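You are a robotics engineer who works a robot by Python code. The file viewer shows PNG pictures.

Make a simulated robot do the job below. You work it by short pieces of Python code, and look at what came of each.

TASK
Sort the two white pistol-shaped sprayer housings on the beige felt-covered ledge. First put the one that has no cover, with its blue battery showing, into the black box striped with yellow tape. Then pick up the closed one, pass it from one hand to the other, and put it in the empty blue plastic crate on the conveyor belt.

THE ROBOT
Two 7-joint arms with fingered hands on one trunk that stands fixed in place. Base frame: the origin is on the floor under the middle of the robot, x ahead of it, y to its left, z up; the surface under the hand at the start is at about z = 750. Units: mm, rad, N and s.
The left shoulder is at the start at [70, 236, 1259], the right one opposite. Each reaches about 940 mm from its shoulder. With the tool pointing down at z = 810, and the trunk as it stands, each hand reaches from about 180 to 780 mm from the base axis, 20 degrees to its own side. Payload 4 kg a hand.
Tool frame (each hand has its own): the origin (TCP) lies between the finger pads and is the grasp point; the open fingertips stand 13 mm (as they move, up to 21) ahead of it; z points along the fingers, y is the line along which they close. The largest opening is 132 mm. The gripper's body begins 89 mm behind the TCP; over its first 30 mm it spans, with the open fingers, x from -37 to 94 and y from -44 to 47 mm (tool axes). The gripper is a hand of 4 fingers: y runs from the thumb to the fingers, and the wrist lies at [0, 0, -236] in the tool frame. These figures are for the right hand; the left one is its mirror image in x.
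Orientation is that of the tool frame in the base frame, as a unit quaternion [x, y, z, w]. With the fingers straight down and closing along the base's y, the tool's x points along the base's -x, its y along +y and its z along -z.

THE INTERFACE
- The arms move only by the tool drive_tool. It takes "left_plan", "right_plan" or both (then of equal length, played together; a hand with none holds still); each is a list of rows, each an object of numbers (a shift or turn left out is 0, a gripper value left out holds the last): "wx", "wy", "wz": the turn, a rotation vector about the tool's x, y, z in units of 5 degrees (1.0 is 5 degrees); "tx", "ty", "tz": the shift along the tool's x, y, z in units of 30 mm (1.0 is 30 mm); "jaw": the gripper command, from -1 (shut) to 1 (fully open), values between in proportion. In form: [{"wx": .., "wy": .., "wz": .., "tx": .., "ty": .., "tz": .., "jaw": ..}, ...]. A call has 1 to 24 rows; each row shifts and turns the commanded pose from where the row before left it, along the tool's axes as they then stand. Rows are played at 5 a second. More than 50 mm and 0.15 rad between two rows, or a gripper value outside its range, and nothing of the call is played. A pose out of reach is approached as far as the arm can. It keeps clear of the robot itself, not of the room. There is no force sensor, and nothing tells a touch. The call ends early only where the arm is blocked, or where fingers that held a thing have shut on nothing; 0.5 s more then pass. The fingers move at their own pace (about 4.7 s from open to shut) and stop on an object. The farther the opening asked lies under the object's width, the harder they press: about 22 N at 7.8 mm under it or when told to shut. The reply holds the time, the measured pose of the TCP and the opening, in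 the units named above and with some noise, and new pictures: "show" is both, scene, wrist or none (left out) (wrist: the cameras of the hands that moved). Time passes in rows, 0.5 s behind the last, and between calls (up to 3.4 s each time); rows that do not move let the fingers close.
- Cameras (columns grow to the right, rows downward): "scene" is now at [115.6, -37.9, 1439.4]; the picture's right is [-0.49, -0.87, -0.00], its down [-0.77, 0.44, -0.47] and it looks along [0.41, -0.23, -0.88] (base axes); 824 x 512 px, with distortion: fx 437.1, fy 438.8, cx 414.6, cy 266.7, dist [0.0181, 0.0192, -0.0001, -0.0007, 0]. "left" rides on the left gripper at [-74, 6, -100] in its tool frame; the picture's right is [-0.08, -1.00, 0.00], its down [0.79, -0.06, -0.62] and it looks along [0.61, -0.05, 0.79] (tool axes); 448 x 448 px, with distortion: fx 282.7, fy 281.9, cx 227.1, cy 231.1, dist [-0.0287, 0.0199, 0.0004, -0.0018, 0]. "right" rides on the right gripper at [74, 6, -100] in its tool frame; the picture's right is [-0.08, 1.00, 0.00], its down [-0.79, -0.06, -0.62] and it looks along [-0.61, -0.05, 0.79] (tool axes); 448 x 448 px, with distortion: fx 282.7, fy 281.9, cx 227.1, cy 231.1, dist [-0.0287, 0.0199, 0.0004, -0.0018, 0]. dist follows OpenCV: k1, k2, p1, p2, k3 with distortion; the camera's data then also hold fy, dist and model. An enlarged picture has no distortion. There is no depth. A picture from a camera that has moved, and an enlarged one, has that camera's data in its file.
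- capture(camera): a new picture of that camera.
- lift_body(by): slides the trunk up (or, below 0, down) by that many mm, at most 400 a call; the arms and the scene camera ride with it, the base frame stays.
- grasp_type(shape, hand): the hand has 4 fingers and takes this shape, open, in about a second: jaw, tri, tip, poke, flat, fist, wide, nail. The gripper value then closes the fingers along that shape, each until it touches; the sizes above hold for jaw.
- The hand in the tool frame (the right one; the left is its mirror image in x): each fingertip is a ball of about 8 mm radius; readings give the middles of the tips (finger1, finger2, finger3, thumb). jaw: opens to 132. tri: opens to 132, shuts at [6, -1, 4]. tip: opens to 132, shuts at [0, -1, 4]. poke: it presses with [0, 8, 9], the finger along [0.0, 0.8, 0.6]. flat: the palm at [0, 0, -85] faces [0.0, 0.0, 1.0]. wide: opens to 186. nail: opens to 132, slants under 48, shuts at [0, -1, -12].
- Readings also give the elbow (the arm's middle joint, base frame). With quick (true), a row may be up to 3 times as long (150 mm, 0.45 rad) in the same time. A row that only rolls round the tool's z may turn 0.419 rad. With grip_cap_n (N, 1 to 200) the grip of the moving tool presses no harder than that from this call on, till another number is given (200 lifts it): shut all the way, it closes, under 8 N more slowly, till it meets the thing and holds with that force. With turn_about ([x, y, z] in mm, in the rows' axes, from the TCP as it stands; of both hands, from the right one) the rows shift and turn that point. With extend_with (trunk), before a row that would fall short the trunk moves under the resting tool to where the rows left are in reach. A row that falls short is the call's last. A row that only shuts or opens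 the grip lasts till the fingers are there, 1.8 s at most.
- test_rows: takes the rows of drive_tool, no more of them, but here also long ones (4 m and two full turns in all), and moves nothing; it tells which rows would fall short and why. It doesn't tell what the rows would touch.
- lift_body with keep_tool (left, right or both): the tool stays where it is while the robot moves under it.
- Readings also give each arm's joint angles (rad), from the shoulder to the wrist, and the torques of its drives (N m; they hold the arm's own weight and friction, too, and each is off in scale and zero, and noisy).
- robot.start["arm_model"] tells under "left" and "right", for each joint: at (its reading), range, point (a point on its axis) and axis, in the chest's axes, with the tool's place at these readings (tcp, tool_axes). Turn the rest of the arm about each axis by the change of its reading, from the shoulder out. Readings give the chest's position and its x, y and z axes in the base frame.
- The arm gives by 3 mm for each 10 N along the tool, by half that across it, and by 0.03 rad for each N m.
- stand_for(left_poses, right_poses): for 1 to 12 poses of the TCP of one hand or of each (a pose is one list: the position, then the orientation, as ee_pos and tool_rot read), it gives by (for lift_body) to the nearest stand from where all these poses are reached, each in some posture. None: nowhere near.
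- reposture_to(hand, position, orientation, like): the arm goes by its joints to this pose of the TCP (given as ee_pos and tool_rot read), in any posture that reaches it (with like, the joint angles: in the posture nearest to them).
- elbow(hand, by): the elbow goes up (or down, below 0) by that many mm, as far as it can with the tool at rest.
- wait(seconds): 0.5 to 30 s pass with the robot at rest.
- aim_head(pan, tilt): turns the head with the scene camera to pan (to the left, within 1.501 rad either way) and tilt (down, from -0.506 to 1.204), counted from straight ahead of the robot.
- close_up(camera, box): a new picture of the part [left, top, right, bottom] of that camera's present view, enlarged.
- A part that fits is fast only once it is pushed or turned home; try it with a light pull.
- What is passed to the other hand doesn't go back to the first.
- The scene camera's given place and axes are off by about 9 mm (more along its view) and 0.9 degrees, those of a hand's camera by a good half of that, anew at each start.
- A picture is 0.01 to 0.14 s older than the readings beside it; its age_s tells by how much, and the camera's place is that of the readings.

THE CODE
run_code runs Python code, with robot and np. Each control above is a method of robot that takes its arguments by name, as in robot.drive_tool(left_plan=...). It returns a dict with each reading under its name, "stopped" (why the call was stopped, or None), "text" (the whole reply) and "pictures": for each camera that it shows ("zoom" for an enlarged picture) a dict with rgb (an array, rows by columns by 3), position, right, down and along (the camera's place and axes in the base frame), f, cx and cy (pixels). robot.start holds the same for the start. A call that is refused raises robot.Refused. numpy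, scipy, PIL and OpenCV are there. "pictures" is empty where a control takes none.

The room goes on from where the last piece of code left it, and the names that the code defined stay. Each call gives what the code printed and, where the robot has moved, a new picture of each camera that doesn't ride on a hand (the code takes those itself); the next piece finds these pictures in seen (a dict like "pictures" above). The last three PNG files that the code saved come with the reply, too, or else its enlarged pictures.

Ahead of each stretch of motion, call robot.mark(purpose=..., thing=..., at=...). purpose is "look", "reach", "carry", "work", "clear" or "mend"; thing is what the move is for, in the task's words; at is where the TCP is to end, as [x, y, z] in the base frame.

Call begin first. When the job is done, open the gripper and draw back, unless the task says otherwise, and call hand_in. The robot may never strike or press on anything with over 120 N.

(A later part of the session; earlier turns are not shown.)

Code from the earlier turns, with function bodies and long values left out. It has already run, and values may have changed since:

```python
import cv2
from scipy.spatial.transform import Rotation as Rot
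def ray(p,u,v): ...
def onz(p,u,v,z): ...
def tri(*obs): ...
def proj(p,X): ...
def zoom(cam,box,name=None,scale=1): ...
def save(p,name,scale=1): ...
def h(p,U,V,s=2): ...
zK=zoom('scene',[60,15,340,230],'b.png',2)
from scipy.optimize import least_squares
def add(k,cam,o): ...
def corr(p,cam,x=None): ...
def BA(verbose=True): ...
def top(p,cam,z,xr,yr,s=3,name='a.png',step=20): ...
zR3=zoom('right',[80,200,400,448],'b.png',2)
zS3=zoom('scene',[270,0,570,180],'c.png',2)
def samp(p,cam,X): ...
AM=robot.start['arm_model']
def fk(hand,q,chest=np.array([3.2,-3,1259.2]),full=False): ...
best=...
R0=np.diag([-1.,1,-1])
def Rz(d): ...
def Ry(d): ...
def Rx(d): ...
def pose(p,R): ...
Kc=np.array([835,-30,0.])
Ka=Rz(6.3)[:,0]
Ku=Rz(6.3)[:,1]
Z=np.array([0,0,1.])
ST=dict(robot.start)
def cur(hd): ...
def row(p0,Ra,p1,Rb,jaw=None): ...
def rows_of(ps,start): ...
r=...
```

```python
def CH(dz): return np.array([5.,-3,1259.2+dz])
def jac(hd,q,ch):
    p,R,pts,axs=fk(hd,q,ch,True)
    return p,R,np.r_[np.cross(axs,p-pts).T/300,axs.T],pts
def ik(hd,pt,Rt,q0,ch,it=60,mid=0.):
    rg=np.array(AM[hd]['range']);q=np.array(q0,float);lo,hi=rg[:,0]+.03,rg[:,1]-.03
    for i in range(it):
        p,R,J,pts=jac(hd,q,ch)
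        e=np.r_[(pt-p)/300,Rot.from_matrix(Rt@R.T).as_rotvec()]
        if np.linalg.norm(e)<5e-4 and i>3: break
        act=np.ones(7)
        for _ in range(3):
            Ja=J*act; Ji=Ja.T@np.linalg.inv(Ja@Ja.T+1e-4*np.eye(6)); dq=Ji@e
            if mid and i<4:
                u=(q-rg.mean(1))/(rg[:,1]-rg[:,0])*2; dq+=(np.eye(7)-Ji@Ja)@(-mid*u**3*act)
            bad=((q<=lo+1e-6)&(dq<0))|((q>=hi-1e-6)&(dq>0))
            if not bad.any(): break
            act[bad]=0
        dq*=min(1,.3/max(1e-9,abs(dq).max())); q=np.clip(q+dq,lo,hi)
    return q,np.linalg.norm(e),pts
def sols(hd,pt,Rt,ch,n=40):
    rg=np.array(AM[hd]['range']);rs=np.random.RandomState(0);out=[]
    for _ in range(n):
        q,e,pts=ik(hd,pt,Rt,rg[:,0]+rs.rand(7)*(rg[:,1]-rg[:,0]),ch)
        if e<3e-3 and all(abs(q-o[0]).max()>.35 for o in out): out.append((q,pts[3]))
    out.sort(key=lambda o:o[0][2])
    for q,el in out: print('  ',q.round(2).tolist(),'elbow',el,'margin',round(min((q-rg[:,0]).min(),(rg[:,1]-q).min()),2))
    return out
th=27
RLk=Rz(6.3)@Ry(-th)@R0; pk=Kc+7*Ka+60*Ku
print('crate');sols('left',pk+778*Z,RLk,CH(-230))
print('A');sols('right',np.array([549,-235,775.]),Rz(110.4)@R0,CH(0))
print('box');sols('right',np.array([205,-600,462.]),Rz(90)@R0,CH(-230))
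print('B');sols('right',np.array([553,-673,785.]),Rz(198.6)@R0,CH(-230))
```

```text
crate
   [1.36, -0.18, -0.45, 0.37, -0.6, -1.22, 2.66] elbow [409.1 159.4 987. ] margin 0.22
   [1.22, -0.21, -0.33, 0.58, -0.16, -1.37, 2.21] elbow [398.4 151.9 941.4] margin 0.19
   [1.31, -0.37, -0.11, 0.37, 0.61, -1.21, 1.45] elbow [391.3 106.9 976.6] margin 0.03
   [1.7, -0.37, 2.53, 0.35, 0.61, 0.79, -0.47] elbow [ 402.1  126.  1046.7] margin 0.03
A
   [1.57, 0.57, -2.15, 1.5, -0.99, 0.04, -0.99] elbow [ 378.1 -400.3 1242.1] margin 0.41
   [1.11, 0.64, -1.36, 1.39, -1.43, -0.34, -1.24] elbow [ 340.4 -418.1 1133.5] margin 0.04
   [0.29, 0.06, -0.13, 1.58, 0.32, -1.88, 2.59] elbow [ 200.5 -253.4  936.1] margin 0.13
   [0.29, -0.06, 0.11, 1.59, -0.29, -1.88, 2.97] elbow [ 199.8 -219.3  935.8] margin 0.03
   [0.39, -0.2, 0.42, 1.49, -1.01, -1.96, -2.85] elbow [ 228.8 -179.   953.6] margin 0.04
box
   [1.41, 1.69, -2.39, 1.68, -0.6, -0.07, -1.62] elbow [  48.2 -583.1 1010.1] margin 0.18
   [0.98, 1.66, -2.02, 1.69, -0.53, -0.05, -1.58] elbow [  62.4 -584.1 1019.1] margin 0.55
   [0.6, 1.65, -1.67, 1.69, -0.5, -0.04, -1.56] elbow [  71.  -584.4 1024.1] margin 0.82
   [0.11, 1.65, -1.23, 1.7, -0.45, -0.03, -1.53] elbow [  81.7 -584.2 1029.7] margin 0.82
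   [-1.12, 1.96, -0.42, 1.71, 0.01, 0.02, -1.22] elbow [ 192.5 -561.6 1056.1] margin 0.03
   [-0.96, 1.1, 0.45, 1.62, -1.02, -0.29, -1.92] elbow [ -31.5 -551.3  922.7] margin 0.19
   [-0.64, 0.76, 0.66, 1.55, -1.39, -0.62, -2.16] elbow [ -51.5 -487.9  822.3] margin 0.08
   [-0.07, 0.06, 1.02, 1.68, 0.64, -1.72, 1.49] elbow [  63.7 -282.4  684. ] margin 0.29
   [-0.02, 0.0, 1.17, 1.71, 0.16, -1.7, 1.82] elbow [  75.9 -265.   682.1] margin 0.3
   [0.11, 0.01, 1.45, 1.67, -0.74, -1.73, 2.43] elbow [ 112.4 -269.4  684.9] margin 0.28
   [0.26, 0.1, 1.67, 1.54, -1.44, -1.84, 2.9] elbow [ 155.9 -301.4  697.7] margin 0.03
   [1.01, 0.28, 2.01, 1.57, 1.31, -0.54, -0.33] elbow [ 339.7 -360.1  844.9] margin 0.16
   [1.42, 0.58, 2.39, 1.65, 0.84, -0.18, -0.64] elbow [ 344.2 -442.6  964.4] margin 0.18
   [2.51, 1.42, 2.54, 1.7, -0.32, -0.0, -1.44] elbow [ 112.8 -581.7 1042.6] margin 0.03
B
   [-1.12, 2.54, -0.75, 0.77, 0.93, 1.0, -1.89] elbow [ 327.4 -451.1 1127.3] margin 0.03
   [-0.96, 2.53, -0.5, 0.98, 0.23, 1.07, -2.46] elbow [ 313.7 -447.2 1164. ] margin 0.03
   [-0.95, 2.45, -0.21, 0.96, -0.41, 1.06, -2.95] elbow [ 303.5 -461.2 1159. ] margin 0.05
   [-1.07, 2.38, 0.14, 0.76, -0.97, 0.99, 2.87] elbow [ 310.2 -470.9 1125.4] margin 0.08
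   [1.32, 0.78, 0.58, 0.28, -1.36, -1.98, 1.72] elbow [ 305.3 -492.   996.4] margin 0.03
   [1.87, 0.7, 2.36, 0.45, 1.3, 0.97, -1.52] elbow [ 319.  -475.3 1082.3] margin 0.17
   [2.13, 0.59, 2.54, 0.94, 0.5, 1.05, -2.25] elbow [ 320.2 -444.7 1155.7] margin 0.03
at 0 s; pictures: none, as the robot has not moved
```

```python
from scipy.spatial.transform import Slerp
def follow(hd,q,ps,ch,mid=.03,step=50):
    rg=np.array(AM[hd]['range']);a=fk(hd,q,ch);out=[];mm=9;ee=0
    for b in ps:
        rv=Rot.from_matrix(b[1]@a[1].T).as_rotvec()
        n=int(max(np.linalg.norm(b[0]-a[0])/step,np.linalg.norm(rv)/.2,1))+1
        for i in range(1,n+1):
            q,e,pts=ik(hd,a[0]+(b[0]-a[0])*i/n,Rot.from_rotvec(rv*i/n).as_matrix()@a[1],q,ch,it=12,mid=mid)
            mm=min(mm,(q-rg[:,0]).min(),(rg[:,1]-q).min());ee=max(ee,e)
        out.append((q,pts[3],mm,ee));a=b
    return out
def show(o):
    for q,el,mm,ee in o: print('  ',q.round(2).tolist(),el,round(mm,2),round(ee,3))
def objframe(az): # columns: e1 (to nose), e2 (to foot), e3=e1 x e2 (down as it lies)
    e1=Rz(az)[:,0];e2=Rz(az-90)[:,0];return np.stack([e1,e2,np.cross(e1,e2)],1)
OA=np.array([592.1,-264.7,777]);FA=objframe(110.4)
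OB=np.array([584.6,-630.5,776.5]);FB=objframe(198.6)
GR=np.diag([-1.,-1,1]); gR=np.array([43,-30,-6.])
def GLf(th):
    z=np.array([0,np.sin(np.radians(th)),-np.cos(np.radians(th))]);y=np.array([-1.,0,0]);return np.stack([np.cross(y,z),y,z],1)
GL=GLf(27); gL=np.array([28.3,30,0])-8*GL[:,2]
pA=OA+FA@[43,-30,3];RA=FA@GR;pB=OB+FB@gR;RB=FB@GR
pX=np.array([205,-590,462.]);RX=Rz(92)@R0
seq=[(pA+100*Z,RA),(pA,RA),(pA+100*Z,RA),(pX+400*Z,RX),(pX,RX),(pX+400*Z,Rz(140)@R0),(pB+100*Z,RB),(pB,RB),(pB+100*Z,RB)]
o=follow('right',ST['right_joint angles'],seq,CH(0));show(o);qB=o[-1][0]
print(robot.test_rows(right_plan=rows_of(seq,cur('right')))['text'])
sols('right',pB,RB,CH(0))
qK=np.array([1.22,-0.21,-0.33,0.58,-0.16,-1.37,2.21])
F0=np.array([[0,1,0],[0,0,1],[1,0,0.]]) # e1=+z,e2=+x,e3=+y
res=[]
for roll in (-135,-90,-45,0,45,90):
  for yaw in (-25,0):
    for tilt in (-30,0,30):
        F=Rz(yaw)@Rx(tilt)@Ry(roll)@F0; O=np.array([520,-80,1050.])
        a=follow('right',qB,[(O+F@gR,F@GR)],CH(0),step=90)[-1]
        b=follow('left',qK,[(O+F@gL,F@GL)],CH(0),step=90)[-1]
        print(roll,yaw,tilt,'R',a[0].round(1).tolist(),round(a[2],2),round(a[3],2),int(np.degrees(Rot.from_matrix(F@FB.T).magnitude())),'L',b[0].round(1).tolist(),round(b[2],2),round(b[3],2),int(np.degrees(Rot.from_matrix(F@GL@RLk.T).magnitude())))
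```

```text
[-1.12, 2.54, 0.67, 1.8, -0.83, 0.21, -0.81] [ 349.  -417.5 1366.1] 0.03 0.098
   [-1.12, 2.54, 0.43, 1.86, -0.52, 0.1, -0.81] [ 347.5 -422.8 1361. ] 0.03 0.291
   [-1.12, 2.54, 0.67, 1.8, -0.83, 0.21, -0.81] [ 349.  -417.5 1366.1] 0.03 0.291
   [0.12, 2.13, -1.14, 2.07, -0.48, 0.12, -1.42] [  65.5 -545.3 1419.7] 0.03 0.291
   [0.14, 0.91, -1.21, 0.72, -0.42, 0.11, -1.89] [ 114.9 -492.1 1027.2] 0.03 0.291
   [0.11, 2.13, -1.14, 2.07, -0.47, 0.12, -2.25] [  67.  -545.  1420.5] 0.03 0.291
   [-1.12, 2.37, -0.06, 1.01, -0.42, 0.92, -2.96] [ 315.7 -469.8 1343.4] 0.03 0.291
   [-1.12, 2.34, -0.08, 1.11, -0.42, 0.96, -2.94] [ 311.1 -475.2 1341.2] 0.03 0.484
   [-1.12, 2.37, -0.06, 1.01, -0.42, 0.94, -2.95] [ 315.8 -469.6 1343.4] 0.03 0.484
right hand would fall short: row 1, 2, 3, 7, 8, 9 (row 1: joint 1, 2 at its end (1 is at the shoulder); short by 24.0 mm and 0.122 rad; another posture of the arm reaches the last pose; with extend_with the robot looks for a place from which the rows are in reach)
right fingertips at the last pose, as now bent (base frame): [[598.0, -734.0, 879.0], [576.0, -742.0, 879.0], [554.0, -749.0, 879.0], [528.0, -600.0, 880.0]]
   [1.03, 0.74, 0.14, 0.1, -0.65, -1.2, 1.14] elbow [ 304.1 -474.2 1157.1] margin 0.06
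   [0.77, 0.61, 0.49, 0.54, -0.32, -1.48, 0.81] elbow [ 284.1 -446.8 1081.5] margin 0.5
   [0.96, 0.55, 0.5, 0.33, 0.62, -1.35, -0.08] elbow [ 323.8 -429.9 1117.8] margin 0.29
-135 -25 -30 R [-1.0, 2.1, 0.4, 2.2, 0.1, 0.1, -2.5] 0.1 0.0 60 L [0.8, 0.1, -1.2, 0.7, -0.1, 2.0, 1.9] 0.03 0.08 173
-135 -25 0 R [-1.1, 2.2, 0.2, 2.1, 0.9, 0.2, -2.6] 0.03 0.21 90 L [1.3, 0.2, -1.7, 0.8, -0.7, 1.8, 1.2] 0.04 0.0 170
-135 -25 30 R [-1.1, 2.5, -0.0, 2.1, 1.4, 0.1, -2.5] 0.03 0.59 120 L [1.5, 0.2, -1.8, 0.9, -1.3, 1.5, 1.0] 0.03 0.0 168
-135 0 -30 R [-1.1, 2.3, 0.5, 1.9, 0.1, 0.7, -2.6] 0.06 0.0 65 L [0.7, 0.2, -1.1, 1.0, -0.4, 1.6, 1.3] 0.27 0.0 160
-135 0 0 R [-1.1, 2.3, 0.2, 1.8, 1.1, 0.9, -2.2] 0.03 0.38 92 L [0.7, 0.3, -0.6, 1.2, -1.4, 0.9, 0.9] 0.05 0.0 152
-135 0 30 R [-1.1, 1.9, 0.3, 1.9, 1.0, 1.2, -2.2] 0.03 0.86 121 L [0.8, 0.3, -0.6, 1.5, -1.4, 0.5, 1.4] 0.04 0.0 146
-90 -25 -30 R [-1.0, 2.1, 0.5, 2.3, 0.1, -0.0, -1.7] 0.17 0.0 72 L [0.8, 0.1, -1.1, 0.8, -1.0, 1.8, 1.8] 0.03 0.0 151
-90 -25 0 R [-1.1, 2.5, -0.1, 2.1, 1.3, 0.2, -1.8] 0.03 0.22 97 L [0.9, 0.3, -0.9, 1.0, -1.4, 1.3, 1.6] 0.04 0.0 139
-90 -25 30 R [-1.1, 2.1, 0.0, 2.0, 1.3, 0.7, -1.8] 0.03 0.68 124 L [0.9, 0.3, -0.7, 1.3, -1.4, 0.7, 2.0] 0.03 0.11 129
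-90 0 -30 R [-1.1, 2.1, 0.6, 2.0, -0.1, 0.6, -1.9] 0.1 0.0 62 L [0.4, 0.0, -0.4, 1.0, -1.4, 1.2, 1.4] 0.04 0.0 141
-90 0 0 R [-1.1, 2.3, 0.2, 1.9, 0.9, 0.8, -1.7] 0.03 0.28 91 L [0.3, -0.0, -0.0, 1.5, -1.4, 0.5, 1.8] 0.04 0.0 123
-90 0 30 R [-1.1, 2.3, -0.0, 2.0, 1.4, 0.8, -1.7] 0.03 0.59 120 L [0.4, 0.1, -0.2, 1.8, -1.4, 0.1, 2.2] 0.04 0.0 109
-45 -25 -30 R [-1.0, 2.1, 0.7, 2.4, -0.1, -0.1, -0.8] 0.15 0.0 103 L [0.4, -0.0, -0.2, 1.1, -1.4, 0.9, 2.6] 0.03 0.04 133
-45 -25 0 R [-1.1, 2.5, -0.0, 2.2, 1.3, 0.1, -1.1] 0.03 0.11 119 L [0.5, 0.1, -0.1, 1.4, -1.4, 0.5, 2.7] 0.03 0.09 112
-45 -25 30 R [-1.1, 1.8, 0.2, 2.2, 1.0, 0.8, -1.2] 0.03 0.58 138 L [0.7, 0.2, -0.3, 1.6, -1.4, 0.1, 2.9] 0.03 0.23 94
-45 0 -30 R [-1.1, 2.1, 0.8, 2.1, -0.2, 0.6, -1.1] 0.07 0.0 85 L [0.1, -0.3, 0.2, 1.4, -1.4, 0.5, 2.5] 0.03 0.0 126
-45 0 0 R [-1.1, 2.5, 0.0, 1.8, 1.4, 0.6, -0.7] 0.03 0.16 106 L [0.1, -0.3, 0.2, 1.8, -1.4, -0.0, 2.7] 0.04 0.0 100
-45 0 30 R [-1.1, 1.9, 0.2, 1.9, 1.1, 1.3, -0.8] 0.03 0.74 129 L [0.3, -0.4, -0.5, 2.3, 1.4, -2.0, 0.4] 0.03 0.28 77
0 -25 -30 R [-1.0, 2.1, 0.9, 2.3, -0.2, 0.0, 0.0] 0.08 0.0 140 L [1.0, -0.3, 2.4, 0.1, -1.4, -2.0, 2.5] 0.03 0.25 122
0 -25 0 R [-1.1, 2.3, 0.2, 2.2, 1.0, 0.1, -0.3] 0.03 0.0 147 L [0.3, -0.4, -0.5, 2.3, 1.4, -2.0, 1.3] 0.03 0.61 94
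0 -25 30 R [-1.1, 2.3, 0.0, 2.2, 1.4, 0.3, -0.2] 0.03 0.41 157 L [0.4, -0.4, -0.5, 2.0, 1.4, -2.0, 0.9] 0.03 0.31 66
0 0 -30 R [-1.1, 2.1, 0.9, 2.0, -0.2, 0.6, -0.2] 0.04 0.0 119 L [0.2, -0.4, 0.4, 1.3, -1.4, 0.2, 3.0] 0.03 0.26 120
0 0 0 R [-1.1, 2.5, 0.1, 1.8, 1.3, 0.6, 0.1] 0.03 0.13 131 L [0.3, -0.4, -0.4, 2.3, 1.4, -2.0, 1.3] 0.03 0.41 90
0 0 30 R [-1.1, 1.8, 0.4, 1.9, 0.8, 1.4, -0.2] 0.03 0.79 146 L [0.4, -0.4, -0.4, 2.1, 1.4, -1.9, 1.1] 0.03 0.05 60
45 -25 -30 R [-1.1, 2.1, 0.9, 2.2, -0.2, 0.1, 0.8] 0.03 0.0 178 L [1.0, -0.3, 2.0, 0.1, -1.1, -2.0, 3.0] 0.03 0.25 120
45 -25 0 R [-1.1, 2.4, 0.1, 2.1, 1.1, 0.1, 0.7] 0.03 0.27 179 L [1.4, -0.3, 0.8, 0.2, 1.4, -2.0, 0.8] 0.03 0.29 90
45 -25 30 R [-1.1, 2.3, 0.0, 2.1, 1.4, 0.3, 0.7] 0.03 0.82 179 L [0.5, -0.4, -0.4, 1.8, 0.9, -2.0, 1.9] 0.03 0.25 61
45 0 -30 R [-1.1, 2.2, 0.9, 1.9, -0.2, 0.6, 0.6] 0.03 0.04 157 L [1.1, -0.4, 1.5, 0.4, 1.4, -2.0, 0.6] 0.03 0.4 123
45 0 0 R [-1.1, 2.5, 0.1, 1.7, 1.3, 0.6, 1.0] 0.03 0.39 161 L [0.4, -0.4, -0.4, 2.1, 1.4, -2.0, 1.9] 0.03 0.24 96
45 0 30 R [-1.1, 2.3, 0.6, 1.4, -1.4, 2.0, -1.3] 0.03 0.86 166 L [0.5, -0.4, -0.4, 1.9, 0.8, -2.0, 2.3] 0.03 0.0 70
90 -25 -30 R [-1.1, 2.5, 0.8, 0.8, 1.4, 1.6, -3.0] 0.03 1.15 142 L [1.2, -0.3, 1.1, 0.1, 1.0, -2.0, 1.8] 0.03 0.14 128
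90 -25 0 R [-1.1, 2.5, 0.4, 1.0, 1.4, 1.0, -3.0] 0.03 1.04 149 L [1.4, -0.4, 0.6, 0.1, 1.4, -2.0, 1.5] 0.03 0.17 103
90 -25 30 R [-1.1, 2.5, 0.5, 0.8, 1.4, 0.7, -3.0] 0.03 1.54 158 L [0.5, -0.4, -0.4, 1.6, 0.6, -2.0, 2.8] 0.03 0.41 81
90 0 -30 R [-1.1, 2.5, 0.8, 1.1, 1.4, 1.6, -3.0] 0.03 0.8 163 L [1.2, -0.2, 1.2, 0.1, 1.4, -2.0, 1.3] 0.03 0.26 136
90 0 0 R [-1.1, 2.5, 0.6, 1.1, 1.4, 1.2, -3.0] 0.03 0.97 166 L [1.3, -0.4, 0.7, 0.3, 1.4, -2.0, 1.7] 0.03 0.37 116
90 0 30 R [-1.1, 2.2, 1.3, 1.2, 1.4, 1.4, -3.0] 0.03 1.7 170 L [0.5, -0.4, -0.3, 1.7, 0.8, -2.0, 3.0] 0.03 0.24 99
at 0 s; pictures: scene
```

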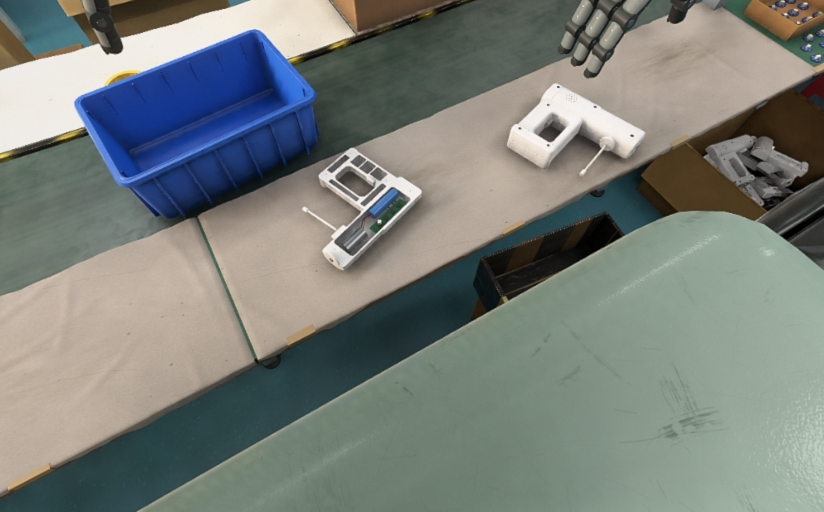

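```python
import time
_M={}
for hd in AM:
    m=AM[hd];ax=np.array(m['axis']);ax/=np.linalg.norm(ax,axis=1)[:,None]
    K=np.array([[[0,-a[2],a[1]],[a[2],0,-a[0]],[-a[1],a[0],0]] for a in ax])
    _M[hd]=(ax,K,K@K,np.array(m['point']),np.array(m['at']),np.array(m['tcp']),Rot.from_matrix(np.array(m['tool_axes']).T).as_matrix())
RG=np.array(AM['left']['range'])
def fk(hd,q,chest=CH(0),full=False):
    ax,K,K2,pt,at,tcp,T=_M[hd];d=np.array(q)-at
    Rs=np.eye(3)+np.sin(d)[:,None,None]*K+(1-np.cos(d))[:,None,None]*K2
    Rm=np.eye(3);t=np.array(chest,float);pts=np.empty((7,3));axs=np.empty((7,3))
    for i in range(7):
        pts[i]=Rm@pt[i]+t;axs[i]=Rm@ax[i];Rm=Rm@Rs[i];t=pts[i]-Rm@pt[i]
    return (Rm@tcp+t,Rm@T,pts,axs) if full else (Rm@tcp+t,Rm@T)
def GRf(b): # right wrist leaning toward the nose by b
    z=np.array([-np.sin(np.radians(b)),0,np.cos(np.radians(b))]);y=np.array([0,-1.,0]);return np.stack([np.cross(y,z),y,z],1)
for dz in (0,-100,-200):
    for b in (0,12):
        for up in (0,80):
            print('B dz',dz,'beta',b,'up',up);sols('right',pB+up*Z,FB@GRf(b),CH(dz),n=40)
```

```text
B dz 0 beta 0 up 0
   [1.03, 0.74, 0.15, 0.1, -0.65, -1.2, 1.13] elbow [ 304.1 -474.  1157.3] margin 0.06
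   [0.77, 0.61, 0.49, 0.53, -0.34, -1.47, 0.82] elbow [ 284.2 -447.6 1083.1] margin 0.5
   [0.96, 0.55, 0.5, 0.33, 0.62, -1.34, -0.07] elbow [ 323.8 -430.  1118.6] margin 0.29
B dz 0 beta 0 up 80
   [1.56, 0.78, -2.54, 0.47, -0.99, 0.83, 2.76] elbow [ 330.  -467.9 1233.4] margin 0.03
   [1.2, 0.81, -0.06, 0.08, -1.07, -1.2, 1.53] elbow [ 306.3 -487.2 1204.6] margin 0.04
   [0.8, 0.56, 0.38, 0.76, 0.53, -1.72, 0.07] elbow [ 300.2 -429.1 1082. ] margin 0.29
   [0.75, 0.55, 0.49, 0.84, 0.08, -1.74, 0.44] elbow [ 288.5 -430.8 1069.6] margin 0.27
   [0.78, 0.59, 0.6, 0.75, -0.54, -1.72, 0.96] elbow [ 286.3 -445.1 1082.7] margin 0.29
   [1.57, 0.68, 2.54, 0.49, 0.98, 0.82, -1.76] elbow [ 326.3 -471.6 1230.4] margin 0.03
B dz 0 beta 12 up 0
   [1.25, 0.89, -1.87, 0.39, -0.97, 0.54, 2.51] elbow [ 296.9 -488.  1176.4] margin 0.35
   [1.01, 0.83, -0.01, 0.07, -1.0, -0.84, 1.42] elbow [ 286.3 -492.6 1163.6] margin 0.03
   [0.7, 0.69, 0.63, 0.52, -0.86, -1.3, 1.2] elbow [ 257.1 -470.3 1081.3] margin 0.49
   [0.66, 0.49, 0.81, 0.79, -0.18, -1.5, 0.52] elbow [ 269.8 -419.9 1040.5] margin 0.5
   [0.93, 0.5, 0.85, 0.49, 0.88, -1.27, -0.52] elbow [ 320.  -422.3 1102.5] margin 0.46
   [1.14, 0.65, 1.12, 0.1, 1.01, -0.86, -0.72] elbow [ 313.  -468.8 1166.4] margin 0.06
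B dz 0 beta 12 up 80
   [1.57, 1.07, -2.08, 0.74, -1.01, 0.48, 2.64] elbow [ 262.5 -526.9 1246. ] margin 0.36
   [1.22, 0.95, -0.97, 0.31, -1.37, -0.17, 2.07] elbow [ 286.2 -504.3 1202.9] margin 0.1
   [0.86, 0.52, 0.56, 0.74, 1.01, -1.63, -0.5] elbow [ 311.6 -422.  1089.6] margin 0.37
   [0.81, 0.73, 0.68, 0.56, -1.23, -1.46, 1.52] elbow [ 266.3 -482.7 1110.2] margin 0.24
   [0.69, 0.47, 0.8, 1.0, -0.13, -1.72, 0.49] elbow [ 279.8 -413.7 1044.8] margin 0.29
   [0.72, 0.51, 0.88, 0.93, -0.58, -1.71, 0.86] elbow [ 278.4 -426.  1054.1] margin 0.3
   [1.47, 0.65, 1.99, 0.44, 1.32, 0.08, -1.47] elbow [ 328.  -468.5 1221.9] margin 0.15
   [1.75, 0.69, 2.54, 0.83, 0.84, 0.58, -2.05] elbow [ 329.2 -469.3 1282.5] margin 0.03
B dz -100 beta 0 up 0
   [1.62, 0.79, -2.54, 0.49, -1.04, 0.81, 2.73] elbow [ 328.6 -470.6 1147.2] margin 0.03
   [1.23, 0.83, -0.05, 0.1, -1.15, -1.24, 1.59] elbow [ 304.6 -490.1 1111. ] margin 0.06
   [0.81, 0.57, 0.35, 0.8, 0.54, -1.78, 0.06] elbow [ 299.3 -432.6  984.6] margin 0.23
   [0.76, 0.56, 0.47, 0.87, 0.14, -1.79, 0.4] elbow [ 290.  -432.3  972.9] margin 0.22
   [0.8, 0.59, 0.62, 0.8, -0.54, -1.78, 0.95] elbow [ 289.6 -443.2  984.5] margin 0.23
   [1.67, 0.65, 2.51, 0.61, 0.92, 0.83, -1.84] elbow [ 336.7 -461.7 1163.8] margin 0.06
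B dz -100 beta 0 up 80
   [-1.12, 2.53, -0.55, 0.92, 0.48, 0.98, -2.26] elbow [ 329.4 -449.6 1256.2] margin 0.03
   [-1.06, 2.41, -0.12, 0.94, -0.4, 0.98, -2.94] elbow [ 310.2 -469.5 1259.5] margin 0.06
   [1.28, 0.83, 0.26, 0.2, -1.33, -1.61, 1.72] elbow [ 299.3 -497.1 1124.3] margin 0.13
   [0.83, 0.59, 0.48, 0.97, -0.02, -1.95, 0.53] elbow [ 298.5 -441.1  993.6] margin 0.05
   [1.73, 0.7, 2.35, 0.4, 1.28, 0.85, -1.51] elbow [ 322.6 -476.7 1179.2] margin 0.18
   [1.9, 0.61, 2.42, 0.76, 0.92, 0.91, -1.89] elbow [ 336.7 -451.5 1227.6] margin 0.15
B dz -100 beta 12 up 0
   [1.33, 1.04, -1.36, 0.51, -1.34, 0.09, 2.28] elbow [ 270.6 -519.  1120.3] margin 0.13
   [0.9, 0.81, 0.49, 0.46, -1.37, -1.34, 1.7] elbow [ 266.9 -498.5 1040.8] margin 0.09
   [0.82, 0.53, 0.5, 0.82, 0.95, -1.73, -0.41] elbow [ 304.  -425.6  983.1] margin 0.28
   [0.71, 0.47, 0.79, 1.03, -0.12, -1.76, 0.48] elbow [ 283.  -414.4  948.5] margin 0.24
   [0.82, 0.64, 0.86, 0.69, -1.16, -1.67, 1.4] elbow [ 277.9 -463.6  996. ] margin 0.31
   [0.74, 0.5, 0.89, 0.96, -0.59, -1.76, 0.86] elbow [ 284.  -424.4  958.4] margin 0.25
   [1.49, 0.63, 1.88, 0.47, 1.37, 0.0, -1.45] elbow [ 333.9 -463.3 1131.6] margin 0.1
   [1.83, 0.68, 2.54, 0.9, 0.79, 0.62, -2.11] elbow [ 327.2 -468.5 1203.8] margin 0.03
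B dz -100 beta 12 up 80
   [1.67, 1.09, -1.77, 0.67, -1.39, 0.25, 2.42] elbow [ 257.5 -530.2 1174.4] margin 0.08
   [-1.03, 2.47, -0.61, 1.05, 0.6, 0.77, -2.28] elbow [ 307.1 -465.8 1274.3] margin 0.1
   [-0.89, 2.26, -0.12, 1.1, -0.31, 0.81, -2.96] elbow [ 260.2 -505.1 1275.7] margin 0.04
   [0.77, 0.53, 0.64, 1.11, 0.16, -1.93, 0.29] elbow [ 293.  -427.   970.9] margin 0.08
   [0.8, 0.5, 0.77, 1.11, -0.19, -1.93, 0.56] elbow [ 298.8 -421.9  972.8] margin 0.08
   [0.87, 0.5, 0.91, 1.04, -0.64, -1.95, 0.9] elbow [ 307.8 -424.1  986.6] margin 0.06
   [1.7, 0.59, 1.87, 0.62, 1.44, 0.16, -1.54] elbow [ 343.  -452.3 1188.7] margin 0.03
   [2.12, 0.67, 2.54, 1.05, 0.59, 0.77, -2.28] elbow [ 306.8 -466.  1274.5] margin 0.03
B dz -200 beta 0 up 0
   [-1.08, 2.54, -0.58, 0.93, 0.5, 1.0, -2.24] elbow [ 326.8 -447.4 1167.4] margin 0.03
   [-1.02, 2.43, -0.16, 0.95, -0.4, 1.01, -2.94] elbow [ 307.7 -466.5 1171.7] margin 0.06
   [-1.12, 2.36, 0.16, 0.79, -0.88, 0.94, 2.95] elbow [ 309.6 -476.1 1143.8] margin 0.04
   [1.33, 0.83, 0.26, 0.17, -1.35, -1.66, 1.74] elbow [ 299.7 -498.2 1037.7] margin 0.11
   [1.76, 0.72, 2.37, 0.37, 1.32, 0.91, -1.47] elbow [ 318.2 -480.6 1085.3] margin 0.15
   [1.95, 0.6, 2.41, 0.78, 0.91, 0.94, -1.9] elbow [ 334.  -450.  1141.6] margin 0.16
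B dz -200 beta 0 up 80
   [-1.06, 2.52, -0.76, 0.72, 1.02, 1.1, -1.81] elbow [ 317.6 -454.7 1174.1] margin 0.04
   [1.51, 0.65, -0.36, 0.14, 1.35, -1.98, -0.72] elbow [ 355.3 -437.6 1072.8] margin 0.03
   [-0.88, 2.49, -0.26, 0.95, -0.42, 1.14, -2.96] elbow [ 299.2 -452.3 1211.1] margin 0.04
   [-1.03, 2.44, 0.07, 0.7, -1.04, 1.09, 2.8] elbow [ 314.5 -459.2 1172. ] margin 0.12
   [1.5, 0.82, 0.45, 0.14, -1.35, -1.98, 1.74] elbow [ 300.1 -498.5 1072.8] margin 0.03
   [1.98, 0.71, 2.43, 0.48, 1.27, 1.14, -1.55] elbow [ 311.1 -476.3 1138.7] margin 0.13
   [2.22, 0.58, 2.54, 0.94, 0.44, 1.14, -2.29] elbow [ 309.4 -441.3 1210.5] margin 0.03
B dz -200 beta 12 up 0
   [1.79, 1.09, -1.93, 0.7, -1.38, 0.33, 2.46] elbow [ 255.9 -529.9 1091. ] margin 0.09
   [-1.06, 2.51, -0.74, 1.0, 0.83, 0.73, -2.1] elbow [ 316.  -456.8 1173.4] margin 0.05
   [-0.84, 2.28, -0.15, 1.11, -0.32, 0.84, -2.96] elbow [ 257.  -502.  1187.5] margin 0.04
   [0.82, 0.51, 0.74, 1.13, -0.14, -1.97, 0.52] elbow [ 301.8 -425.1  879.8] margin 0.04
   [1.77, 0.58, 1.9, 0.65, 1.44, 0.23, -1.56] elbow [ 341.3 -451.8 1104.4] margin 0.03
   [2.18, 0.67, 2.54, 1.08, 0.55, 0.81, -2.31] elbow [ 300.2 -465.1 1188.8] margin 0.03
B dz -200 beta 12 up 80
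   [2.07, 1.0, -2.29, 0.66, -1.44, 0.53, 2.45] elbow [ 264.4 -514.  1142.7] margin 0.03
   [-0.82, 2.51, -0.69, 1.07, 0.61, 0.93, -2.25] elbow [ 284.3 -455.2 1227.6] margin 0.05
   [-0.73, 2.46, -0.52, 1.13, 0.21, 0.97, -2.54] elbow [ 265.2 -465.3 1237. ] margin 0.1
   [-0.68, 2.36, -0.25, 1.11, -0.35, 0.96, -2.96] elbow [ 246.2 -486.1 1228.3] margin 0.05
   [-0.78, 2.22, 0.18, 0.96, -0.95, 0.84, 2.87] elbow [ 244.2 -508.1 1192.4] margin 0.13
   [1.99, 0.61, 2.0, 0.66, 1.44, 0.53, -1.57] elbow [ 321.4 -458.  1158.1] margin 0.03
   [2.37, 0.65, 2.54, 1.11, 0.41, 0.96, -2.4] elbow [ 274.3 -459.6 1233.9] margin 0.03
at 0 s; pictures: none, as the robot has not moved
```

```python
def hand_opt(qB,qK,dz,GR_,GL_,n=12,mg=.3):
    rs=np.random.RandomState(1);out=[];ch=CH(dz)
    def f(x):
        pr,Rr=fk('right',x[:7],ch);pl,Rl=fk('left',x[7:],ch)
        F=Rr@GR_.T;O=pr-F@gR;E=(F@GL_).T@Rl
        return np.r_[(O+F@gL-pl)/5,(E-np.eye(3)).ravel()*40,x[:7]-qB,x[7:]-qK,max(0,930-O[2])/20,max(0,400-O[0])/20,max(0,O[0]-570)/20]
    lo=np.tile(RG[:,0]+mg,2);hi=np.tile(RG[:,1]-mg,2)
    for i in range(n):
        r=least_squares(f,np.clip(np.r_[qB,qK]+rs.randn(14)*1.0,lo+.01,hi-.01),bounds=(lo,hi),max_nfev=80)
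        if all(abs(r.x-o[1]).max()>.3 for o in out): out.append((r.cost,r.x))
    out.sort(key=lambda o:o[0])
    for c,x in out[:3]:
        pr,Rr,pp,_=fk('right',x[:7],ch,True);F=Rr@GR_.T;O=pr-F@gR
        print(round(c,1),'R',x[:7].round(2).tolist(),'L',x[7:].round(2).tolist(),'\n    O',O,'e1',F[:,0].round(2).tolist(),'e2',F[:,1].round(2).tolist(),'e3',F[:,2].round(2).tolist(),'elb',pp[3],fk('left',x[7:],ch,True)[2][3])
    return out
t=time.time()
o1=hand_opt(np.array([0.77,0.61,0.49,0.54,-0.32,-1.48,0.81]),qK,-50,GR,GL);print(time.time()-t)
o2=hand_opt(np.array([1.9,0.9,-2.4,0.9,-0.7,0.7,-3.0]),qK,-150,GR,GL)
o3=hand_opt(np.array([-0.96,2.4,-0.4,0.98,0.,1.07,-2.6]),qK,-200,GR,GL)
```

```text
8.1 R [0.97, 0.53, -0.74, 1.23, 0.26, 1.71, 0.12] L [1.02, -0.1, -0.78, 2.06, 0.49, -1.71, 2.57] 
    O [ 566.2  -96.6 1245.8] e1 [-0.06, -0.67, 0.74] e2 [0.83, 0.38, 0.41] e3 [-0.56, 0.63, 0.53] elb [ 341.  -392.8 1054.8] [ 376.   177.8 1049.5]
8.5 R [0.14, 2.01, 0.52, 1.91, 0.34, 0.57, -0.81] L [1.85, -0.1, -0.25, 0.96, -1.17, 0.55, 2.7] 
    O [ 448.3 -174.1 1635.3] e1 [-0.9, 0.36, -0.23] e2 [-0.28, -0.1, 0.95] e3 [0.32, 0.93, 0.19] elb [  76.  -543.5 1374. ] [ 393.5  192.9 1335.8]
12.2 R [2.35, -0.1, 1.36, 0.33, -1.17, -1.71, -0.86] L [2.32, 0.11, -1.74, 0.33, 0.29, 1.29, -0.25] 
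    O [ 572.4  -40.  1664.2] e1 [0.3, -0.01, 0.95] e2 [0.89, -0.37, -0.28] e3 [0.35, 0.93, -0.1] elb [ 314.2 -230.4 1460.3] [ 330.1  242.9 1442.8]
1.184283971786499
2.6 R [2.06, 0.96, -1.69, 1.12, -1.05, 1.71, -2.57] L [1.08, -0.1, -0.55, 1.58, -0.57, 0.07, 2.27] 
    O [ 570.  -242.1 1306.2] e1 [-0.92, -0.23, -0.32] e2 [-0.32, -0.03, 0.95] e3 [-0.22, 0.97, -0.04] elb [ 271.8 -501.  1215. ] [387.5 183.6 971.3]
5.0 R [2.2, 0.15, -0.85, 0.33, -0.9, 1.33, -1.5] L [2.34, -0.1, 0.91, 0.33, -1.17, -1.18, 2.28] 
    O [ 571.1    6.7 1642.4] e1 [-0.91, -0.4, 0.12] e2 [0.26, -0.29, 0.92] e3 [-0.33, 0.87, 0.37] elb [ 339.6 -263.4 1331.1] [ 306.4  225.3 1366.6]
32.2 R [0.72, 0.49, -0.8, 1.43, -0.33, 0.48, -0.36] L [1.24, -0.1, 1.37, 0.33, -1.17, -1.71, 2.7] 
    O [697.5  45.6 885. ] e1 [0.28, -0.32, 0.91] e2 [0.88, -0.28, -0.37] e3 [0.37, 0.91, 0.2] elb [ 297.4 -378.4  886.4] [ 403.1  230.5 1001.8]
3.2 R [-0.39, 1.47, 0.08, 1.58, -0.31, 1.71, -2.31] L [0.65, -0.1, -1.05, 1.65, -0.32, 0.04, 2.12] 
    O [ 436.2 -373.7  961.1] e1 [-0.99, -0.06, -0.12] e2 [-0.11, -0.18, 0.98] e3 [-0.09, 0.98, 0.17] elb [  88.  -581.6 1019.4] [293.1 172.5 797.4]
3.3 R [-0.6, 1.8, 0.55, 1.51, -0.28, 1.71, -2.38] L [0.85, -0.1, -1.02, 1.6, -0.15, 0.27, 1.94] 
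    O [ 479.5 -337.9 1103.8] e1 [-0.87, -0.24, -0.44] e2 [-0.46, 0.04, 0.89] e3 [-0.19, 0.97, -0.15] elb [ 146.5 -570.1 1124.5] [339.6 173.4 845.1]
38.5 R [1.29, 0.3, -0.81, 0.96, -1.17, 0.34, -0.08] L [1.4, -0.1, 1.47, 0.33, 1.17, -1.71, 1.11] 
    O [705.7  44.9 892.8] e1 [0.73, 0.13, 0.67] e2 [0.67, -0.34, -0.66] e3 [0.14, 0.93, -0.34] elb [ 403.  -315.9  988.5] [ 415.7  231.1 1004.4]
at 0 s; pictures: none, as the robot has not moved
```

```python
FH=Ry(-90)@F0; print(FH.round(2))
OH=np.array([460,-280,950.])
for dz in (-240,-270,-300):
  for b in (0,8):
    RB=FB@GRf(b)
    seq=[(pA+(60-dz)*Z+dz*Z,RA),(pA,RA),(pA+70*Z,RA),(pX+380*Z,RX),(pX,RX),(pX+390*Z,Rz(150)@R0),(pB+70*Z,RB),(pB,RB),(pB+70*Z,RB),(OH+FH@gR,FH@GRf(b)),(OH+FH@(gR-[0,0,90]),FH@GRf(b))]
    print('dz',dz,'beta',b)
    o=follow('right',ST['right_joint angles'],seq,CH(dz));show(o)
    print(robot.test_rows(right_plan=rows_of([(p-dz*Z,R) for p,R in seq],cur('right')))['text'].split('\n')[0])
```

```text
[[-1.  0.  0.]
 [ 0.  0.  1.]
 [ 0.  1.  0.]]
dz -240 beta 0
   [-0.93, 2.54, 0.98, 1.71, -1.31, 0.49, -0.92] [ 321.4 -411.7 1187.7] 0.03 0.0
   [-1.01, 2.54, 0.92, 1.74, -1.19, 0.4, -0.87] [ 334.1 -412.7 1165.7] 0.03 0.0
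   [-0.92, 2.54, 1.0, 1.7, -1.34, 0.5, -0.93] [ 320.  -411.5 1190.1] 0.03 0.0
   [0.73, 2.36, -0.88, 2.12, -1.28, 0.48, -1.57] [ -66.8 -497.7 1204.2] 0.03 0.0
   [0.56, 1.67, -1.63, 1.75, -0.51, -0.07, -1.57] [  68.  -584.4 1022.8] 0.03 0.0
   [0.54, 2.5, -0.89, 2.13, -1.04, 0.57, -2.54] [ -47.  -462.8 1256.8] 0.03 0.0
   [-0.84, 2.52, -0.31, 0.93, -0.41, 1.19, -2.95] [ 296.9 -446.  1182.9] 0.03 0.0
   [-0.93, 2.47, -0.27, 0.97, -0.3, 1.07, -2.86] [ 303.7 -457.1 1156.3] 0.03 0.0
   [-0.83, 2.53, -0.37, 0.95, -0.25, 1.2, -2.82] [ 296.1 -443.5 1187.1] 0.03 0.0
   [0.61, 1.66, -0.98, 1.9, 0.2, 1.31, -1.75] [  82.6 -583.9 1035.1] 0.03 0.0
   [0.96, 1.61, -1.41, 1.61, 0.78, 1.56, -1.24] [  89.4 -583.9 1014.6] 0.03 0.0
every row is in reach
dz -240 beta 8
   [-0.93, 2.54, 0.98, 1.71, -1.31, 0.49, -0.92] [ 321.4 -411.7 1187.7] 0.03 0.0
   [-1.01, 2.54, 0.92, 1.74, -1.19, 0.4, -0.87] [ 334.1 -412.7 1165.7] 0.03 0.0
   [-0.92, 2.54, 1.0, 1.7, -1.34, 0.5, -0.93] [ 320.  -411.5 1190.1] 0.03 0.0
   [0.73, 2.36, -0.88, 2.12, -1.28, 0.48, -1.57] [ -66.8 -497.7 1204.2] 0.03 0.0
   [0.56, 1.67, -1.63, 1.75, -0.51, -0.07, -1.57] [  68.  -584.4 1022.8] 0.03 0.0
   [0.54, 2.5, -0.89, 2.13, -1.04, 0.57, -2.54] [ -47.  -462.8 1256.8] 0.03 0.0
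   [-0.71, 2.43, -0.28, 1.05, -0.39, 1.07, -2.96] [ 261.6 -468.1 1197.3] 0.03 0.0
   [-0.81, 2.38, -0.25, 1.08, -0.28, 0.95, -2.89] [ 270.7 -479.7 1169.4] 0.03 0.0
   [-0.71, 2.45, -0.35, 1.06, -0.24, 1.08, -2.85] [ 263.  -464.  1201.1] 0.03 0.0
   [0.84, 1.74, -1.26, 2.0, 0.28, 1.17, -1.72] [  55.8 -583.  1047.4] 0.03 0.0
   [0.95, 1.73, -1.42, 1.74, 0.58, 1.41, -1.46] [  55.5 -583.6 1038. ] 0.03 0.0
every row is in reach
dz -270 beta 0
   [-0.91, 2.54, 1.04, 1.67, -1.4, 0.52, -0.96] [ 318.1 -410.9 1163.4] 0.03 0.0
   [-0.96, 2.54, 0.94, 1.73, -1.24, 0.45, -0.89] [ 327.1 -412.3 1148.2] 0.03 0.0
   [-0.91, 2.54, 1.07, 1.66, -1.44, 0.52, -0.98] [ 317.3 -410.6 1164.8] 0.03 0.001
   [0.71, 2.39, -0.8, 2.09, -1.34, 0.55, -1.6] [ -68.1 -489.9 1183.9] 0.03 0.001
   [0.59, 1.74, -1.6, 1.82, -0.57, -0.06, -1.57] [  54.2 -583.1 1014.5] 0.03 0.001
   [0.54, 2.54, -0.83, 2.1, -1.09, 0.65, -2.57] [ -50.7 -451.9 1235. ] 0.03 0.001
   [-0.82, 2.54, -0.33, 0.89, -0.43, 1.26, -2.97] [ 295.2 -441.5 1160.8] 0.03 0.006
   [-0.89, 2.49, -0.3, 0.97, -0.32, 1.12, -2.88] [ 300.1 -452.1 1139.8] 0.03 0.006
   [-0.82, 2.54, -0.33, 0.89, -0.43, 1.26, -2.97] [ 295.2 -441.5 1160.8] 0.03 0.006
   [0.08, 1.15, 0.3, 1.83, -1.29, 1.16, -2.42] [ 111.6 -556.8  860.5] 0.03 0.006
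   [-0.07, 1.56, 0.08, 1.58, -1.13, 1.56, -2.69] [ 102.4 -583.   987.2] 0.03 0.006
every row is in reach
dz -270 beta 8
   [-0.91, 2.54, 1.04, 1.67, -1.4, 0.52, -0.96] [ 318.1 -410.9 1163.4] 0.03 0.0
   [-0.96, 2.54, 0.94, 1.73, -1.24, 0.45, -0.89] [ 327.1 -412.3 1148.2] 0.03 0.0
   [-0.91, 2.54, 1.07, 1.66, -1.44, 0.52, -0.98] [ 317.3 -410.6 1164.8] 0.03 0.001
   [0.71, 2.39, -0.8, 2.09, -1.34, 0.55, -1.6] [ -68.1 -489.9 1183.9] 0.03 0.001
   [0.59, 1.74, -1.6, 1.82, -0.57, -0.06, -1.57] [  54.2 -583.1 1014.5] 0.03 0.001
   [0.54, 2.54, -0.83, 2.1, -1.09, 0.65, -2.57] [ -50.7 -451.9 1235. ] 0.03 0.001
   [-0.68, 2.46, -0.31, 1.02, -0.39, 1.13, -2.95] [ 259.9 -461.1 1177.8] 0.03 0.001
   [-0.76, 2.41, -0.29, 1.08, -0.28, 1.0, -2.88] [ 266.8 -473.7 1153.7] 0.03 0.001
   [-0.67, 2.48, -0.37, 1.04, -0.24, 1.14, -2.84] [ 260.4 -457.7 1181.4] 0.03 0.001
   [1.0, 1.76, -1.32, 2.02, 0.24, 1.17, -1.66] [  44.9 -582.3 1017.4] 0.03 0.001
   [1.09, 1.76, -1.45, 1.76, 0.48, 1.41, -1.45] [  43.5 -582.7 1009.5] 0.03 0.001
every row is in reach
dz -300 beta 0
   [-0.86, 2.54, 1.05, 1.66, -1.44, 0.56, -0.99] [ 308.3 -410.8 1146.7] 0.03 0.016
   [-0.93, 2.53, 0.99, 1.71, -1.32, 0.49, -0.92] [ 321.8 -412.3 1126.4] 0.03 0.016
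   [-0.83, 2.54, 1.04, 1.66, -1.44, 0.58, -0.99] [ 303.6 -410.9 1152.3] 0.03 0.025
   [0.68, 2.42, -0.73, 2.05, -1.38, 0.62, -1.64] [ -66.8 -479.6 1167.5] 0.03 0.025
   [0.61, 1.82, -1.56, 1.88, -0.63, -0.05, -1.57] [  40.5 -580.1 1005.2] 0.03 0.025
   [0.57, 2.54, -0.75, 2.06, -1.21, 0.7, -2.62] [ -56.6 -450.6 1203.2] 0.03 0.025
   [-0.82, 2.54, -0.36, 0.81, -0.4, 1.35, -2.97] [ 294.3 -442.1 1131.2] 0.03 0.034
   [-0.85, 2.51, -0.31, 0.94, -0.38, 1.18, -2.92] [ 297.4 -447.4 1120.4] 0.03 0.034
   [-0.82, 2.54, -0.36, 0.81, -0.4, 1.35, -2.97] [ 294.3 -442.1 1131.2] 0.03 0.034
   [0.68, 1.71, -0.94, 1.93, 0.31, 1.3, -1.52] [  72.  -583.1  989.5] 0.03 0.034
   [1.11, 1.62, -1.42, 1.63, 0.9, 1.56, -0.97] [  84.6 -584.1  959.8] 0.03 0.034
every row is in reach
dz -300 beta 8
   [-0.86, 2.54, 1.05, 1.66, -1.44, 0.56, -0.99] [ 308.3 -410.8 1146.7] 0.03 0.016
   [-0.93, 2.53, 0.99, 1.71, -1.32, 0.49, -0.92] [ 321.8 -412.3 1126.4] 0.03 0.016
   [-0.83, 2.54, 1.04, 1.66, -1.44, 0.58, -0.99] [ 303.6 -410.9 1152.3] 0.03 0.025
   [0.68, 2.42, -0.73, 2.05, -1.38, 0.62, -1.64] [ -66.8 -479.6 1167.5] 0.03 0.025
   [0.61, 1.82, -1.56, 1.88, -0.63, -0.05, -1.57] [  40.5 -580.1 1005.2] 0.03 0.025
   [0.57, 2.54, -0.75, 2.06, -1.21, 0.7, -2.62] [ -56.6 -450.6 1203.2] 0.03 0.025
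   [-0.66, 2.49, -0.33, 0.98, -0.39, 1.2, -2.95] [ 259.3 -454.2 1156.4] 0.03 0.025
   [-0.72, 2.44, -0.32, 1.07, -0.29, 1.06, -2.88] [ 263.4 -467.4 1136.3] 0.03 0.025
   [-0.65, 2.5, -0.4, 1.0, -0.23, 1.2, -2.83] [ 258.6 -451.6 1159.9] 0.03 0.025
   [1.13, 1.78, -1.35, 2.03, 0.2, 1.17, -1.6] [  36.5 -581.8  984.7] 0.03 0.025
   [1.21, 1.78, -1.46, 1.78, 0.39, 1.42, -1.43] [  34.5 -582.   978.2] 0.03 0.025
every row is in reach
at 0 s; pictures: scene
```

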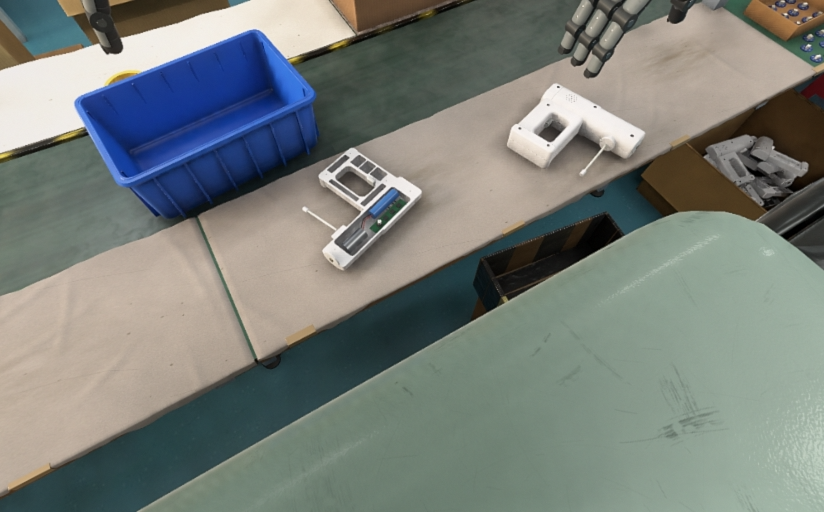

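```python
DZ=-240;ch=CH(DZ)
qB=np.array([-0.83,2.53,-0.37,0.95,-0.25,1.2,-2.82])
RLup=Rz(6.3)@Ry(-37)@R0
for OH in ([480,-250,1000],[480,-300,1000],[500,-200,1020]):
  OH=np.array(OH,float)
  for yaw,tilt,roll in ((0,10,-90),(10,10,-90),(10,20,-90),(10,15,-75)):
    FH=Rz(yaw)@Rx(tilt)@Ry(roll)@F0
    print(OH,yaw,tilt,roll)
    qb=ik('right',pB+70*Z,FB@GR,qB,ch)[0]
    show(follow('right',qb,[(OH+FH@gR,FH@GR),(OH+FH@(gR-[0,0,90]),FH@GR)],ch,mid=.1))
    RL=FH@GL;pL=OH+FH@gL
    show(follow('left',qK,[(pk+778*Z,RLk),(pk+945*Z-20*Ka,RLup),(pL,RL),(pL-90*RL[:,2],RL)],ch,mid=.1)[1:])
```

```text
[ 480. -250. 1000.] 0 10 -90
   [-0.2, 1.45, -0.01, 1.94, 0.17, 1.23, -1.62] [  94.2 -580.6  974.4] 0.06 0.0
   [-0.36, 1.43, 0.13, 1.71, 0.33, 1.48, -1.47] [  84.3 -580.   966.6] 0.06 0.0
   [1.26, -0.2, -0.4, 0.97, 0.15, -1.65, 1.95] [402.1 152.9 945.3] 0.17 0.0
   [0.63, -0.37, -0.85, 2.47, 1.44, -1.98, 0.39] [275.4  86.8 778.5] 0.03 0.68
   [0.54, -0.37, -0.77, 2.48, 1.44, -1.98, 0.27] [253.5  88.4 760.6] 0.03 0.68
[ 480. -250. 1000.] 10 10 -90
   [-1.12, 1.92, 0.47, 1.69, 1.44, 1.23, -0.82] [ 201.7 -557.4 1053.2] 0.03 0.029
   [-1.12, 1.76, 0.54, 1.6, 1.44, 1.35, -0.71] [ 157.3 -573.4 1032.8] 0.03 0.184
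   [1.26, -0.2, -0.4, 0.97, 0.15, -1.65, 1.95] [402.1 152.9 945.3] 0.17 0.0
   [0.49, -0.13, -0.57, 1.96, -0.74, -0.24, 2.29] [255.8 173.6 729.7] 0.03 0.172
   [0.4, 0.12, -0.49, 2.16, -0.75, -0.11, 2.42] [233.2 260.3 711.2] 0.03 0.172
[ 480. -250. 1000.] 10 20 -90
   [-1.12, 1.95, 0.91, 1.5, -1.2, 1.98, -2.97] [ 214.8 -549.7 1069.1] 0.03 0.287
   [-1.12, 1.86, 0.81, 1.44, -1.11, 1.98, -2.97] [ 190.4 -561.6 1054.7] 0.03 0.287
   [1.26, -0.2, -0.4, 0.97, 0.15, -1.65, 1.95] [402.1 152.9 945.3] 0.17 0.0
   [0.67, -0.37, -0.97, 2.39, 1.44, -1.79, 0.46] [293.1  84.9 796. ] 0.03 0.51
   [0.55, -0.37, -0.77, 2.48, 1.44, -1.98, 0.25] [256.4  88.4 762.7] 0.03 0.51
[ 480. -250. 1000.] 10 15 -75
   [-1.12, 1.99, 0.91, 1.51, -1.44, 1.98, -2.97] [ 227.  -542.9 1074.9] 0.03 0.165
   [-1.12, 1.9, 0.83, 1.43, -1.25, 1.98, -2.85] [ 200.  -557.3 1059.9] 0.03 0.165
   [1.26, -0.2, -0.4, 0.97, 0.15, -1.65, 1.95] [402.1 152.9 945.3] 0.17 0.0
   [0.68, -0.37, -1.11, 2.39, 1.44, -1.53, 0.86] [297.7  82.9 801.9] 0.03 0.498
   [0.57, -0.37, -0.8, 2.48, 1.44, -1.89, 0.56] [261.6  87.8 766.8] 0.03 0.498
[ 480. -300. 1000.] 0 10 -90
   [0.17, 1.54, -0.54, 1.8, 0.69, 1.34, -1.26] [ 102.2 -582.5 1001. ] 0.07 0.0
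   [0.1, 1.3, -0.29, 1.47, 1.01, 1.67, -0.76] [ 111.3 -568.   922.4] 0.07 0.0
   [1.26, -0.2, -0.4, 0.97, 0.15, -1.65, 1.95] [402.1 152.9 945.3] 0.17 0.0
   [0.54, -0.37, -1.11, 2.48, 1.44, -1.59, 0.51] [317.2  83.8 823.7] 0.03 0.768
   [0.54, -0.37, -0.82, 2.48, 1.44, -1.98, 0.3] [253.7  87.4 761.3] 0.03 0.768
[ 480. -300. 1000.] 10 10 -90
   [-1.12, 1.83, 1.08, 1.51, -1.44, 1.79, -2.97] [ 181.7 -564.3 1058.1] 0.03 0.157
   [-1.12, 1.85, 0.82, 1.3, -0.85, 1.98, -2.7] [ 187.2 -562.9 1053.3] 0.03 0.157
   [1.26, -0.2, -0.4, 0.97, 0.15, -1.65, 1.95] [402.1 152.9 945.3] 0.17 0.0
   [0.54, -0.18, -0.68, 1.85, -0.61, -0.24, 2.22] [267.6 153.2 742.8] 0.04 0.0
   [0.45, 0.05, -0.62, 2.07, -0.65, -0.16, 2.34] [247.4 234.2 718.1] 0.04 0.0
[ 480. -300. 1000.] 10 20 -90
   [-1.12, 1.87, 0.89, 1.49, -1.19, 1.98, -2.97] [ 193.1 -560.2 1058.2] 0.03 0.178
   [-1.12, 1.8, 0.81, 1.41, -1.05, 1.98, -2.9] [ 171.8 -568.6 1045.7] 0.03 0.178
   [1.26, -0.2, -0.4, 0.97, 0.15, -1.65, 1.95] [402.1 152.9 945.3] 0.17 0.0
   [0.63, -0.37, -1.17, 2.38, 1.44, -1.5, 0.6] [331.5  82.6 844.2] 0.03 0.599
   [0.61, -0.37, -0.86, 2.44, 1.44, -1.92, 0.34] [269.2  86.6 773.4] 0.03 0.599
[ 480. -300. 1000.] 10 15 -75
   [-1.12, 1.91, 0.9, 1.5, -1.44, 1.98, -2.97] [ 205.1 -554.7 1064.2] 0.03 0.051
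   [-1.12, 1.8, 0.85, 1.36, -0.94, 1.98, -2.5] [ 172.7 -568.2 1047.1] 0.03 0.058
   [1.26, -0.2, -0.4, 0.97, 0.15, -1.65, 1.95] [402.1 152.9 945.3] 0.17 0.0
   [0.55, -0.23, -0.68, 1.91, -0.6, -0.49, 2.46] [266.4 136.5 747.5] 0.03 0.213
   [0.47, -0.01, -0.62, 2.17, -0.69, -0.45, 2.64] [252.3 212.6 721.8] 0.03 0.213
[ 500. -200. 1020.] 0 10 -90
   [-0.95, 1.78, 0.52, 1.95, 0.73, 1.04, -1.35] [ 158.6 -571.9 1050.2] 0.05 0.0
   [-1.12, 1.76, 0.59, 1.7, 1.15, 1.23, -0.99] [ 155.6 -573.8 1032.8] 0.03 0.0
   [1.26, -0.2, -0.4, 0.97, 0.15, -1.65, 1.95] [402.1 152.9 945.3] 0.17 0.0
   [0.66, -0.37, -0.77, 2.48, 1.44, -1.98, 0.39] [282.3  88.3 783.6] 0.03 0.638
   [0.58, -0.37, -0.69, 2.48, 1.44, -1.98, 0.28] [266.9  90.2 769.5] 0.03 0.638
[ 500. -200. 1020.] 10 10 -90
   [-1.12, 2.02, 0.51, 1.72, 1.33, 1.12, -0.91] [ 232.1 -541.3 1068.5] 0.03 0.0
   [-1.12, 1.89, 0.53, 1.6, 1.44, 1.24, -0.73] [ 195.6 -560.  1051.2] 0.03 0.126
   [1.26, -0.2, -0.4, 0.97, 0.15, -1.65, 1.95] [402.1 152.9 945.3] 0.17 0.0
   [0.67, -0.37, -0.79, 2.47, 1.44, -1.9, 0.41] [287.4  88.  788.4] 0.03 0.562
   [0.59, -0.37, -0.66, 2.48, 1.44, -1.98, 0.27] [269.8  90.7 771.5] 0.03 0.562
[ 500. -200. 1020.] 10 20 -90
   [-1.12, 2.04, 0.42, 1.8, 1.44, 0.99, -0.95] [ 236.4 -538.9 1069.2] 0.03 0.078
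   [-1.12, 1.88, 0.44, 1.71, 1.44, 1.12, -0.84] [ 189.5 -562.7 1046.7] 0.03 0.202
   [1.26, -0.2, -0.4, 0.97, 0.15, -1.65, 1.95] [402.1 152.9 945.3] 0.17 0.0
   [0.71, -0.37, -0.76, 2.37, 1.44, -1.98, 0.36] [296.1  88.6 796.5] 0.03 0.457
   [0.59, -0.37, -0.69, 2.48, 1.44, -1.98, 0.24] [267.4  90.2 769.9] 0.03 0.457
[ 500. -200. 1020.] 10 15 -75
   [-1.12, 2.03, 0.48, 1.74, 1.44, 1.06, -0.61] [ 233.3 -540.6 1068.5] 0.03 0.033
   [-1.12, 1.86, 0.52, 1.66, 1.44, 1.19, -0.49] [ 185.7 -564.1 1046.2] 0.03 0.15
   [1.26, -0.2, -0.4, 0.97, 0.15, -1.65, 1.95] [402.1 152.9 945.3] 0.17 0.0
   [0.72, -0.37, -0.84, 2.4, 1.44, -1.81, 0.71] [296.1  87.  797.5] 0.03 0.456
   [0.61, -0.37, -0.65, 2.48, 1.44, -1.98, 0.51] [273.4  91.1 774.2] 0.03 0.456
at 0 s; pictures: none, as the robot has not moved
```

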